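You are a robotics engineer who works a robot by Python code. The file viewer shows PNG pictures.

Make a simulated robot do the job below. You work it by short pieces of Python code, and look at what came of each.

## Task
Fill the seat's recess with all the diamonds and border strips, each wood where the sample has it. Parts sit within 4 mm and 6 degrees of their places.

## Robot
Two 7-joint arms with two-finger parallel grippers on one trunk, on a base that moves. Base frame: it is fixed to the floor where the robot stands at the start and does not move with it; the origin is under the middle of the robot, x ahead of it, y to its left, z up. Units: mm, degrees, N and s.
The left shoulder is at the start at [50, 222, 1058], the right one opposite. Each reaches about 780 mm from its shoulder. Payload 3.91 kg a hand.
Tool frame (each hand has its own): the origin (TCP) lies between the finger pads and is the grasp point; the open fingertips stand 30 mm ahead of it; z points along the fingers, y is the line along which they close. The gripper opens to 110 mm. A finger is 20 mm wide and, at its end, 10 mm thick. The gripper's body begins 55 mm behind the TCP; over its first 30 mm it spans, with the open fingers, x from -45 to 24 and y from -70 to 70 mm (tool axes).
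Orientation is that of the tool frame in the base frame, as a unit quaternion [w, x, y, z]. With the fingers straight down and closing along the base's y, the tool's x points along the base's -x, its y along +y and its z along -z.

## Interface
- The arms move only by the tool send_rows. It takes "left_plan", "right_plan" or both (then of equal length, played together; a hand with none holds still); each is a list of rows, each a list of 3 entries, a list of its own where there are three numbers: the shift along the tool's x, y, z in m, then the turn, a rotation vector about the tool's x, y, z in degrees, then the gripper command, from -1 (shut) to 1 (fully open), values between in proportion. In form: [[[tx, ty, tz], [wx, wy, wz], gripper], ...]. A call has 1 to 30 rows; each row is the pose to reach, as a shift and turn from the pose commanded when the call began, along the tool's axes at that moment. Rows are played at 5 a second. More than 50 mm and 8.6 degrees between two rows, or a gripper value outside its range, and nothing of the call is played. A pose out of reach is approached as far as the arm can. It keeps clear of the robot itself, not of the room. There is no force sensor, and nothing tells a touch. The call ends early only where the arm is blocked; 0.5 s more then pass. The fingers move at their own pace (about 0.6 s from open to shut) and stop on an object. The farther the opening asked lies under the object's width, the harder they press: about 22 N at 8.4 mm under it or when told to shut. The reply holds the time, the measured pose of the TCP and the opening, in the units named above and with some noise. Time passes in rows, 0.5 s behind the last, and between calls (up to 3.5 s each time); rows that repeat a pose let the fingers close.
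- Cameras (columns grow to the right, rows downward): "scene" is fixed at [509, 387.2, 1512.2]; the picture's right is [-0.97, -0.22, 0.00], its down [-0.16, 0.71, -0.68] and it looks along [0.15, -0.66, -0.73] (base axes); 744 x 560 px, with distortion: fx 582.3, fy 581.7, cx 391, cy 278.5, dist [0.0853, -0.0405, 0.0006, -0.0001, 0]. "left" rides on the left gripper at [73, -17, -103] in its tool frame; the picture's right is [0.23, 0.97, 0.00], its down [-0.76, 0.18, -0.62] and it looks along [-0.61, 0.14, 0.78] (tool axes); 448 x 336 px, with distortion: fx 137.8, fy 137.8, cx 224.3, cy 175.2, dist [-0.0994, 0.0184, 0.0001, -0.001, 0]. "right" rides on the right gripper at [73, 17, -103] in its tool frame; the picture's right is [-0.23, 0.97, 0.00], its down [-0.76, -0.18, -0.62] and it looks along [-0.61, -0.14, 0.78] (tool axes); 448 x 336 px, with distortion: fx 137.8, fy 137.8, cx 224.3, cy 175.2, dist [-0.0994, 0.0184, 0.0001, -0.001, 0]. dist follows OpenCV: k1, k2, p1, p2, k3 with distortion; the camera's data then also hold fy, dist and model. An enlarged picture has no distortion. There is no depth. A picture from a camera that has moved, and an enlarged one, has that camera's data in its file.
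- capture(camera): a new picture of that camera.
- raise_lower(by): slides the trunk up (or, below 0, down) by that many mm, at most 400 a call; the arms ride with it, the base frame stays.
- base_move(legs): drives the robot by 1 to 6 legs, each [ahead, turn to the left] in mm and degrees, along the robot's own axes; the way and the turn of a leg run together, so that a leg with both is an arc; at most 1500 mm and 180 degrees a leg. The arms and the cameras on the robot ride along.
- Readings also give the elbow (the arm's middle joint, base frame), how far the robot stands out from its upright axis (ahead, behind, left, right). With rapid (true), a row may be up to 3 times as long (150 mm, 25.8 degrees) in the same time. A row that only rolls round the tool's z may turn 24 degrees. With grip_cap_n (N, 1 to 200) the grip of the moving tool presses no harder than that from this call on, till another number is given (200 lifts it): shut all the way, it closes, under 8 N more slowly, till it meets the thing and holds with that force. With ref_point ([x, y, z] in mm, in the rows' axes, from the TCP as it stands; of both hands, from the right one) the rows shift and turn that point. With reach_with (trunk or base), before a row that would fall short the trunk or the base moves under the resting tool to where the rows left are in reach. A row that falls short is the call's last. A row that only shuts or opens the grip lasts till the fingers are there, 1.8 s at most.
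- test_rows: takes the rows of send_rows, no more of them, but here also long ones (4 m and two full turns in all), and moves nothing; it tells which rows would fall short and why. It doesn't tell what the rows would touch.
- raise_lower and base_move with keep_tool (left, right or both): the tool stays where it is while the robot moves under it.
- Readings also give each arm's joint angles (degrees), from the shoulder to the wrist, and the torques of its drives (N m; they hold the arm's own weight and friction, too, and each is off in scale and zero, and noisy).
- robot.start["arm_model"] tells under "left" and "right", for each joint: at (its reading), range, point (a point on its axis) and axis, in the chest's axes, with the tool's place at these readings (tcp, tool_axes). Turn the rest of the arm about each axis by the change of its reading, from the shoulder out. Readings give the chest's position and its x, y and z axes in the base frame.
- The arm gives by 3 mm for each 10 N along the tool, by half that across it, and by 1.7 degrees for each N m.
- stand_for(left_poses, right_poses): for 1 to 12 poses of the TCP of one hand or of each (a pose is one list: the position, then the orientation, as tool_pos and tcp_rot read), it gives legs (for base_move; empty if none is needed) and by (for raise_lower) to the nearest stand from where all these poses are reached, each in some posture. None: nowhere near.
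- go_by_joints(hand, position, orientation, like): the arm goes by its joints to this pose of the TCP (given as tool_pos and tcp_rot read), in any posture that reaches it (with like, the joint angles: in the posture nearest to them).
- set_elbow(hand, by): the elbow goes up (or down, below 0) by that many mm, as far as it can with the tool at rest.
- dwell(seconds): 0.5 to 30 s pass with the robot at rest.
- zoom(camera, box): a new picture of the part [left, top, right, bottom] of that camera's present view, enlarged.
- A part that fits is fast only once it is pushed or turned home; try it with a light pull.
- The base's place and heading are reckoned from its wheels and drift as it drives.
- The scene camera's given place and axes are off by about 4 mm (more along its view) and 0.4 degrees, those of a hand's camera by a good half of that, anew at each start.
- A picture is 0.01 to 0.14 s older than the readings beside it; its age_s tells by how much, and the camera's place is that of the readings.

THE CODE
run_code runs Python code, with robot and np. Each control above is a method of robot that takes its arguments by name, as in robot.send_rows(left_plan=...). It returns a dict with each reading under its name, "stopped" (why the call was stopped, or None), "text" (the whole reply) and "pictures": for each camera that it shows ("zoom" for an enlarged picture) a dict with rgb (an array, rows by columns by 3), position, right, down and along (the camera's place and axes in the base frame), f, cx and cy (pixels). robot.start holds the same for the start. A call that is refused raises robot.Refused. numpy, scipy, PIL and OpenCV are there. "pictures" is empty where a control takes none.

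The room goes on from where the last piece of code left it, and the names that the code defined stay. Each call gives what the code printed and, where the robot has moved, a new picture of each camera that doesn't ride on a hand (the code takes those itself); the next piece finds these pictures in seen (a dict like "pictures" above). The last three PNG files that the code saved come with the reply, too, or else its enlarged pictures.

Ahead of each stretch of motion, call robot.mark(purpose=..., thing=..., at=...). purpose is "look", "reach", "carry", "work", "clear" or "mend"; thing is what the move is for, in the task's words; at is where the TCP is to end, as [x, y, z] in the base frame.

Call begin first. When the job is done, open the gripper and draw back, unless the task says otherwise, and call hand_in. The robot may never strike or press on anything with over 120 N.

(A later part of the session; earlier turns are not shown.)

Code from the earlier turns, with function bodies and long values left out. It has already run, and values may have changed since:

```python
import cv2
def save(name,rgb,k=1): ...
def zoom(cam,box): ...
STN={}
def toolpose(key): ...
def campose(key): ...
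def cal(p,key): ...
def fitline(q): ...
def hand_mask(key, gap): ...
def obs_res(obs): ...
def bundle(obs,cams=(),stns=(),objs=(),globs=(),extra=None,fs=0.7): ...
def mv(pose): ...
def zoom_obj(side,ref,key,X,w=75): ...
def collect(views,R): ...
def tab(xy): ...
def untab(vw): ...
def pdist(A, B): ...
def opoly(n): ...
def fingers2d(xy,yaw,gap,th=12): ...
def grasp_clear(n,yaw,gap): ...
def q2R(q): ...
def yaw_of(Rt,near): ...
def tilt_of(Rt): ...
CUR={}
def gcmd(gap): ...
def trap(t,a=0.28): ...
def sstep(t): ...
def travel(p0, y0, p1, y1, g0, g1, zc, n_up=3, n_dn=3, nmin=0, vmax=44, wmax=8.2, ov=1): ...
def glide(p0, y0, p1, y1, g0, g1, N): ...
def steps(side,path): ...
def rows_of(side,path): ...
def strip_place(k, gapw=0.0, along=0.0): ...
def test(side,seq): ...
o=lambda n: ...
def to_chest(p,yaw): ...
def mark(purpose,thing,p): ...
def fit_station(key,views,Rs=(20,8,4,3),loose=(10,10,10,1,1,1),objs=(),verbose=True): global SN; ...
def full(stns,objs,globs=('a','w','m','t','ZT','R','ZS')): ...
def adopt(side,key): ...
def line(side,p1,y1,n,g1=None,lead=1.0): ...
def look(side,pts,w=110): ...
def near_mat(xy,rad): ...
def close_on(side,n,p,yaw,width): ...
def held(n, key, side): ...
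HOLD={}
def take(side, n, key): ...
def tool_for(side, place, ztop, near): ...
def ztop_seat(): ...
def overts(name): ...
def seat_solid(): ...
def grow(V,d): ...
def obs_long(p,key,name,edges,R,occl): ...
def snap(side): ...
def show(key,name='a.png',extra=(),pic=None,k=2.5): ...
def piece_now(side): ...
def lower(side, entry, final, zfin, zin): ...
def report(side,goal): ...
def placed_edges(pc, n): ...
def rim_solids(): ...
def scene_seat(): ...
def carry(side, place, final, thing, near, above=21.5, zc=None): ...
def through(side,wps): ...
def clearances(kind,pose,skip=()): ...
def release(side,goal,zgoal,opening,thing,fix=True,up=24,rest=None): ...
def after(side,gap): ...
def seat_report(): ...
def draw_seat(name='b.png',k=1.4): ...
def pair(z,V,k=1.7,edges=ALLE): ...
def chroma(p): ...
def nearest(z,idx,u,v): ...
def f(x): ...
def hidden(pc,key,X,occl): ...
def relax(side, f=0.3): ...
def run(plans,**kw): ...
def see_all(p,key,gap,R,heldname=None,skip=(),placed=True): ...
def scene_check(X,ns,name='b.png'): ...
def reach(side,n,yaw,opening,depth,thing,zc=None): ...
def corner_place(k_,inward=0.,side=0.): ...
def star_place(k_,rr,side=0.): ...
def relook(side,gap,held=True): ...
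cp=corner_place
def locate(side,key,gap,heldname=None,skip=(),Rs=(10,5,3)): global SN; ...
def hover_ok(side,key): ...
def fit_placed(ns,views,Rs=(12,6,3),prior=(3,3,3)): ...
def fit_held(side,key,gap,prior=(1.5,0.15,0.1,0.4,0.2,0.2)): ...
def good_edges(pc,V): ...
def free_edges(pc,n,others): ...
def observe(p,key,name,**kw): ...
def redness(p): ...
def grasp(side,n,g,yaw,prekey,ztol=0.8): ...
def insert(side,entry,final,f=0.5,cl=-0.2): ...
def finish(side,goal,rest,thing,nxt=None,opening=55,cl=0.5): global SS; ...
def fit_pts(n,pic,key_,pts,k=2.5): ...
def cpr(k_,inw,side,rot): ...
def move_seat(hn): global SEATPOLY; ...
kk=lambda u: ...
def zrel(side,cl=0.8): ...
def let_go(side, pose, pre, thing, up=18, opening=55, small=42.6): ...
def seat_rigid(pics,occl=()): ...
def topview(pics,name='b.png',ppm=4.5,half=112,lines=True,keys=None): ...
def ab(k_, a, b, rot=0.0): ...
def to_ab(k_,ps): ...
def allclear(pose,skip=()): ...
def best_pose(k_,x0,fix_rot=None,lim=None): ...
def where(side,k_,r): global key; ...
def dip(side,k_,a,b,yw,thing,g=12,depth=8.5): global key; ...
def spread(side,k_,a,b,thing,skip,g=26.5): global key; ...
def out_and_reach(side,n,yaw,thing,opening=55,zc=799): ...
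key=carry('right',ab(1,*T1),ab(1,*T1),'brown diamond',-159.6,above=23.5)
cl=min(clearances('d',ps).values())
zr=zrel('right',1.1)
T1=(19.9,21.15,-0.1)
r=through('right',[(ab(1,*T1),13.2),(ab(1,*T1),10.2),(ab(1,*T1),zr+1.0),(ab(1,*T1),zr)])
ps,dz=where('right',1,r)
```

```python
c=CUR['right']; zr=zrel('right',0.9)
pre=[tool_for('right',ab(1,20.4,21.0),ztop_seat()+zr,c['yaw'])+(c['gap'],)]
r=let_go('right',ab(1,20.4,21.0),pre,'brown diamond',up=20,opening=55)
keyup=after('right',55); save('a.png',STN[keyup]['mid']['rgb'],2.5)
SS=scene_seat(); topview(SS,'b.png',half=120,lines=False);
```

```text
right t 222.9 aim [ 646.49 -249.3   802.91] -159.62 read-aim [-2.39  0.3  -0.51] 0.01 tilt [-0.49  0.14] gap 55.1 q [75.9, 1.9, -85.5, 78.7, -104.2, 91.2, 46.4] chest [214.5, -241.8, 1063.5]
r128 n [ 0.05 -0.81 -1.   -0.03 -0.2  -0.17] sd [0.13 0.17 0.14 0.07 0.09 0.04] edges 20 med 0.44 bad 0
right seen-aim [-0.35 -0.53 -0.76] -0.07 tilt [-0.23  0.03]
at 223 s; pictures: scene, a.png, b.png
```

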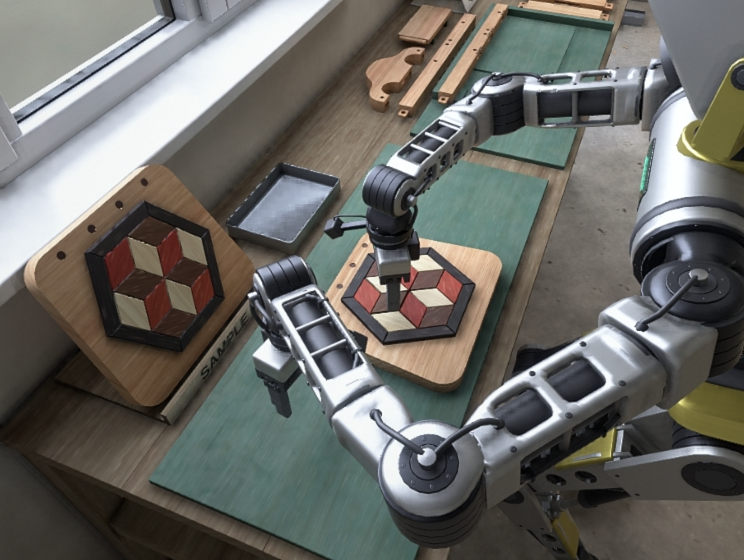

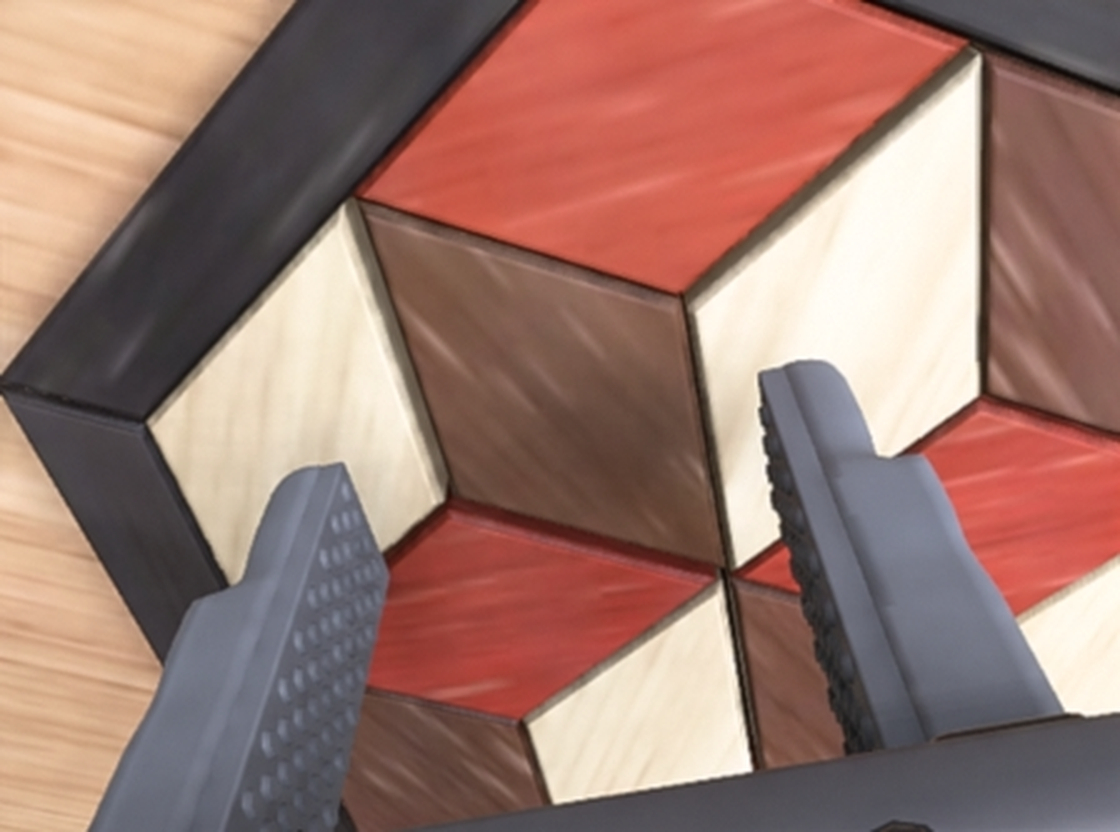

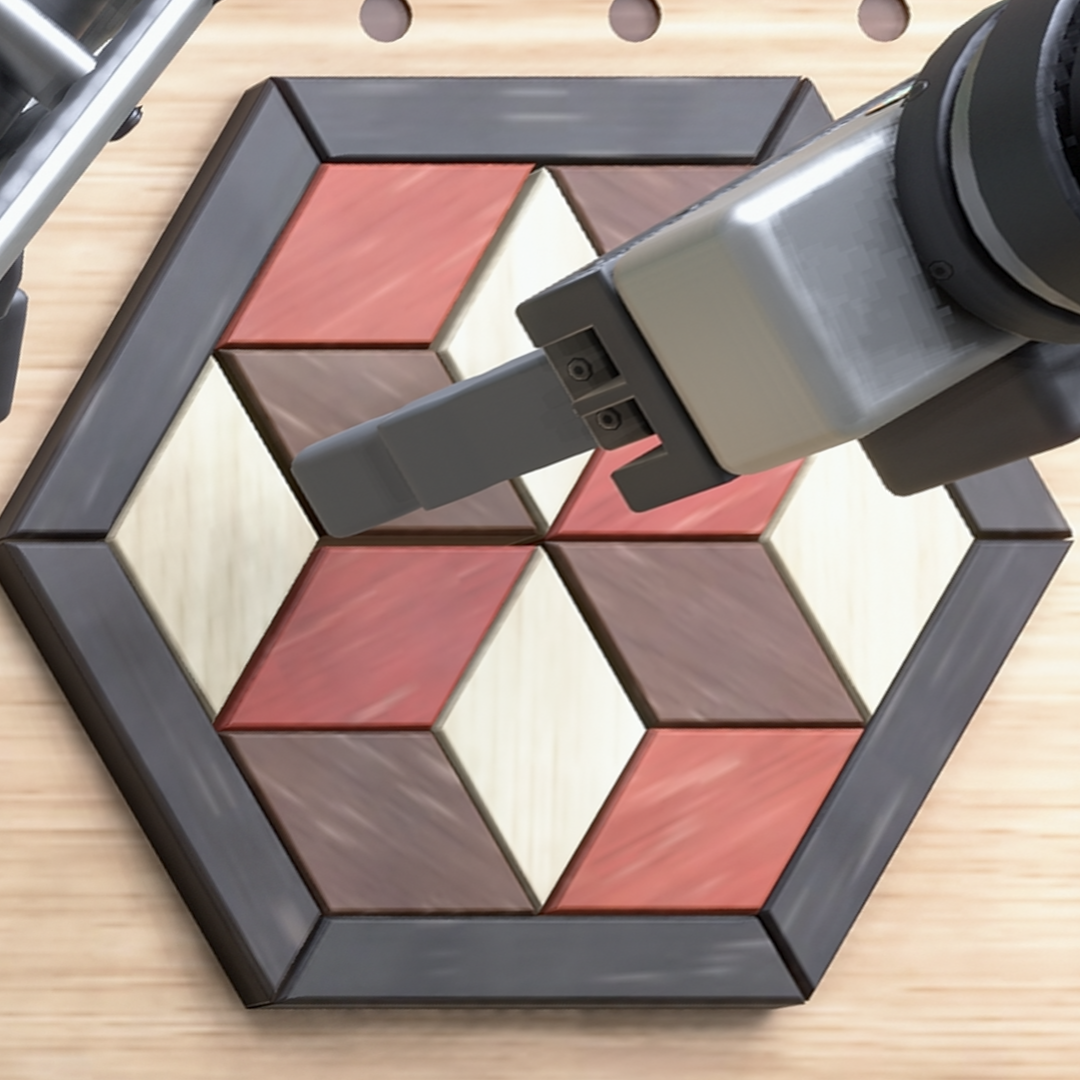

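```python
c=CUR['right']; home=np.array([540.,-590.,860.])
path=travel(c['p'],c['yaw'],home,-105,c['gap'],85,860,n_up=4,n_dn=0,ov=3)
print(steps('right',path)); mark('clear','finished seat',home); r=run({'right':path})
SS=scene_seat(); ob=seat_rigid(SS)
topview(SS,'a.png',half=125,ppm=4.3,lines=False)
zs=zoom('scene',[20,160,270,410]); zt=zoom('scene',[300,215,510,400])
A=cv2.resize(np.ascontiguousarray(zs['rgb']).astype(np.uint8),(760,760)); B=cv2.resize(np.ascontiguousarray(zt['rgb']).astype(np.uint8),(862,760))
save('b.png',np.hstack([A,B]))
nom={'redB':cp(0,1.6),'creamA':cp(1,1.6),'brownA':cp(2,1.6),'redC':cp(3,1.6),'creamD':cp(4,1.6),'brownD':cp(5,1.6),'creamB':star_place(0,41.3),'brownC':star_place(1,41.3),'redD':star_place(2,41.3),'creamC':star_place(3,41.3),'brownB':star_place(4,41.3),'redA':star_place(5,41.3)}
for n,q in nom.items(): print(n,round(float(np.linalg.norm(o(n)[:2]-q[:2])),2),round(float((o(n)[2]-q[2]+90)%180-90),2))
print(o('hex'))
```

```text
(12, np.float64(43.6), np.float64(6.6))
right t 225.8 aim [ 540. -590.  860.] -105.0 read-aim [-1.   0.9 -0.7] -0.11 tilt [-0.3  0.2] gap 84.0 q [76.4, 69.1, -77.0, 118.3, -93.6, 92.6, -35.6] chest [214.5, -241.8, 1063.5]
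seat moved [ 0.02 -0.02 -0.01] edges 14 med 0.31
redB 1.23 -0.44
creamA 1.03 0.09
brownA 1.12 0.16
redC 1.21 0.07
creamD 1.03 0.22
brownD 0.91 0.36
creamB 1.19 0.01
brownC 0.36 0.0
redD 1.56 0.27
creamC 0.71 -0.0
brownB 1.65 -0.01
redA 1.29 -0.03
[ 618.88 -281.13   -9.63]
at 226 s; pictures: scene, a.png, b.png
```

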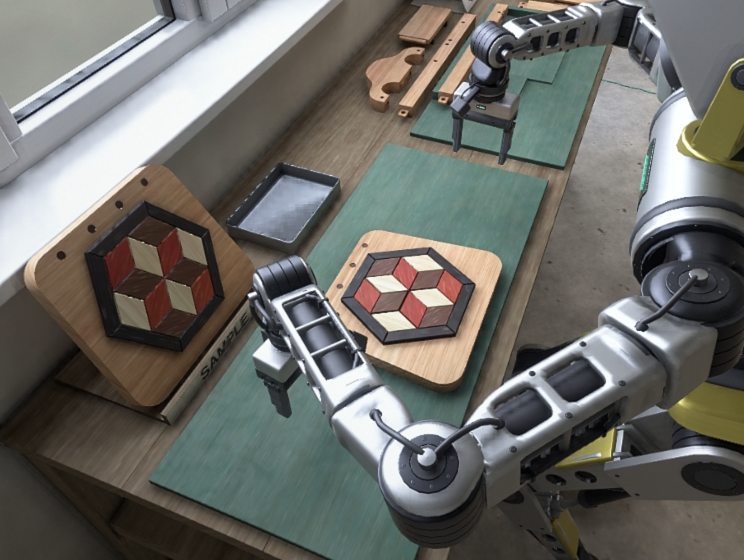

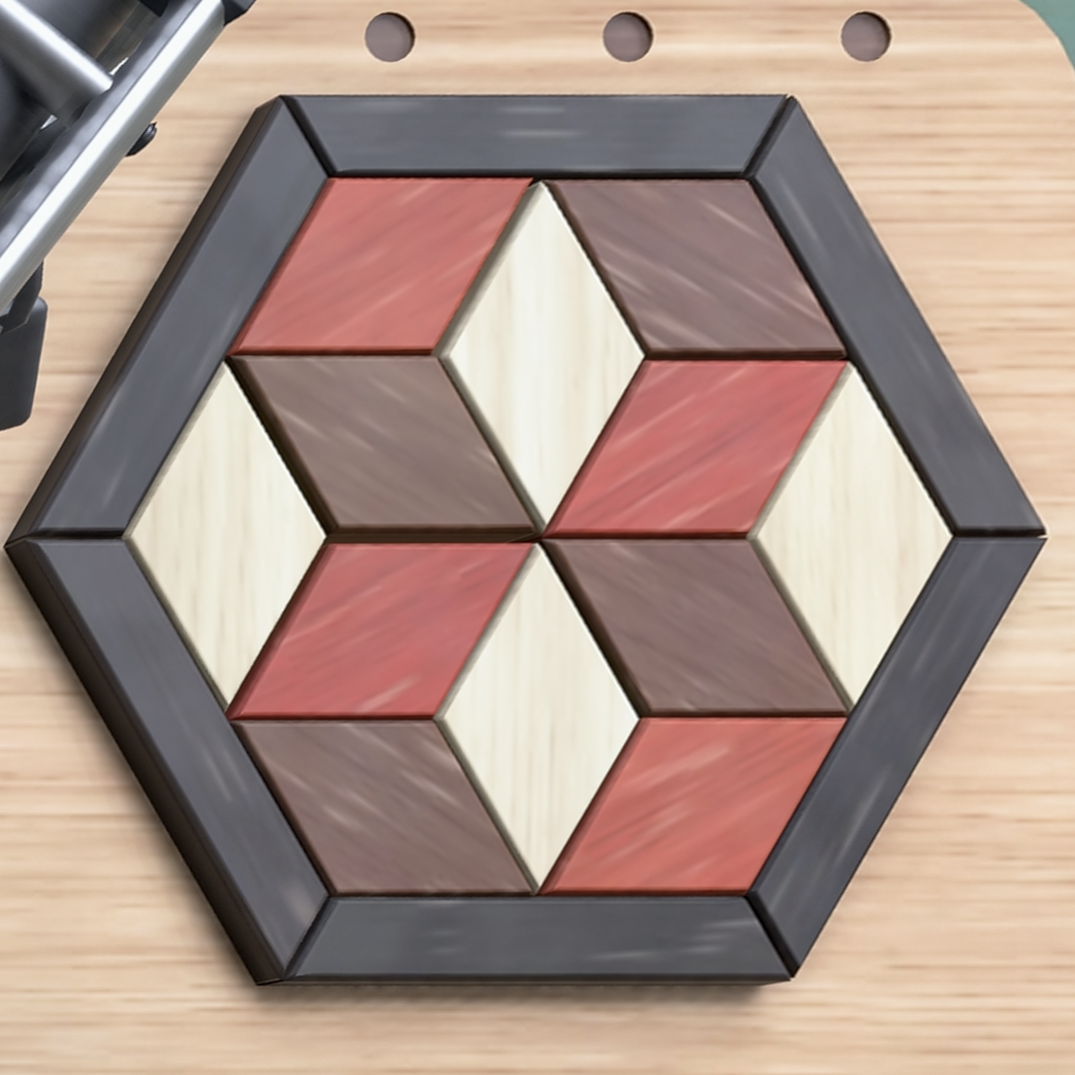

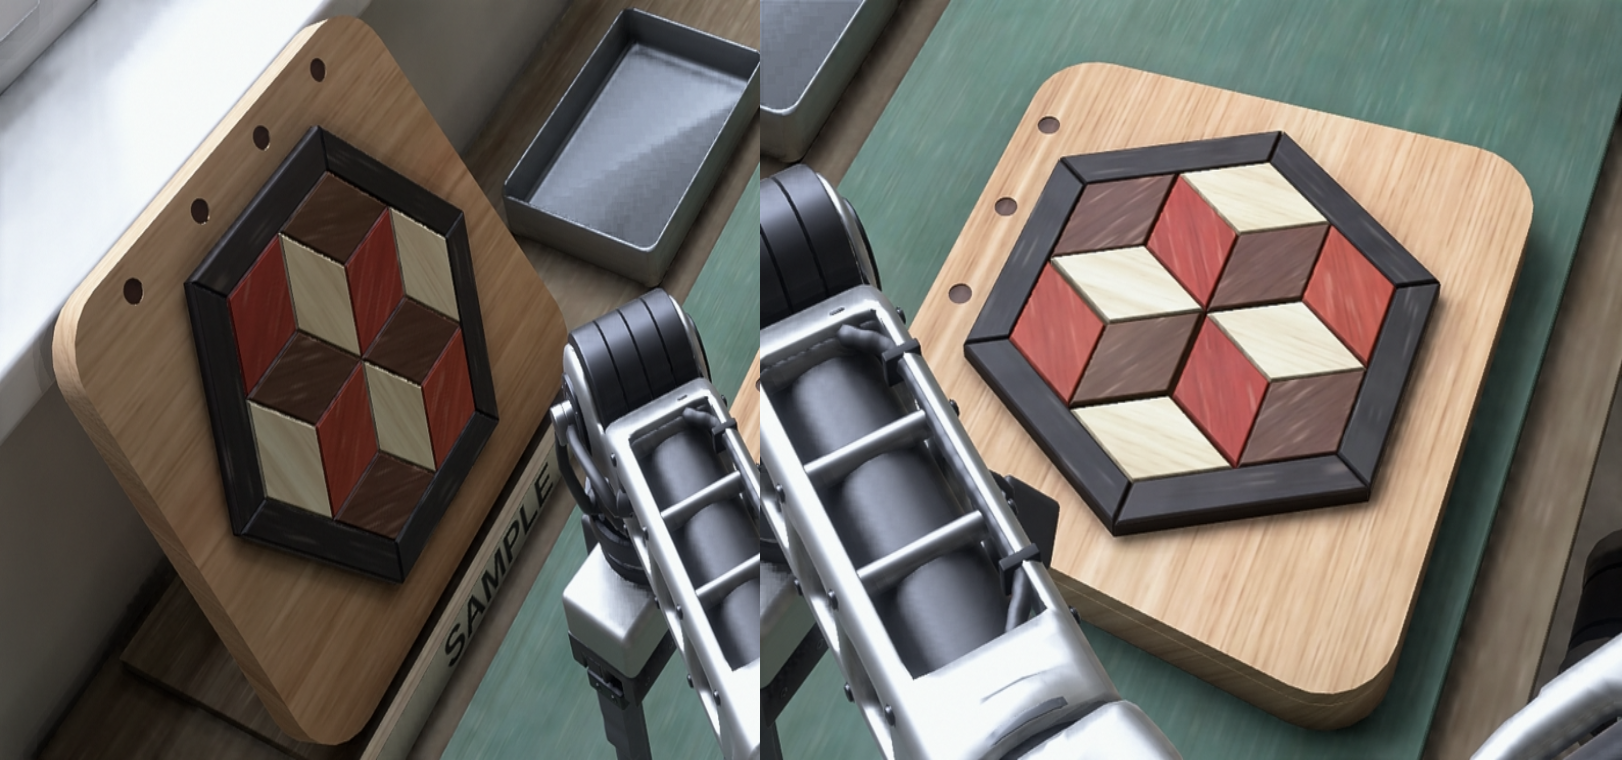

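Request:
hand_in()

```text
Handed in.
```

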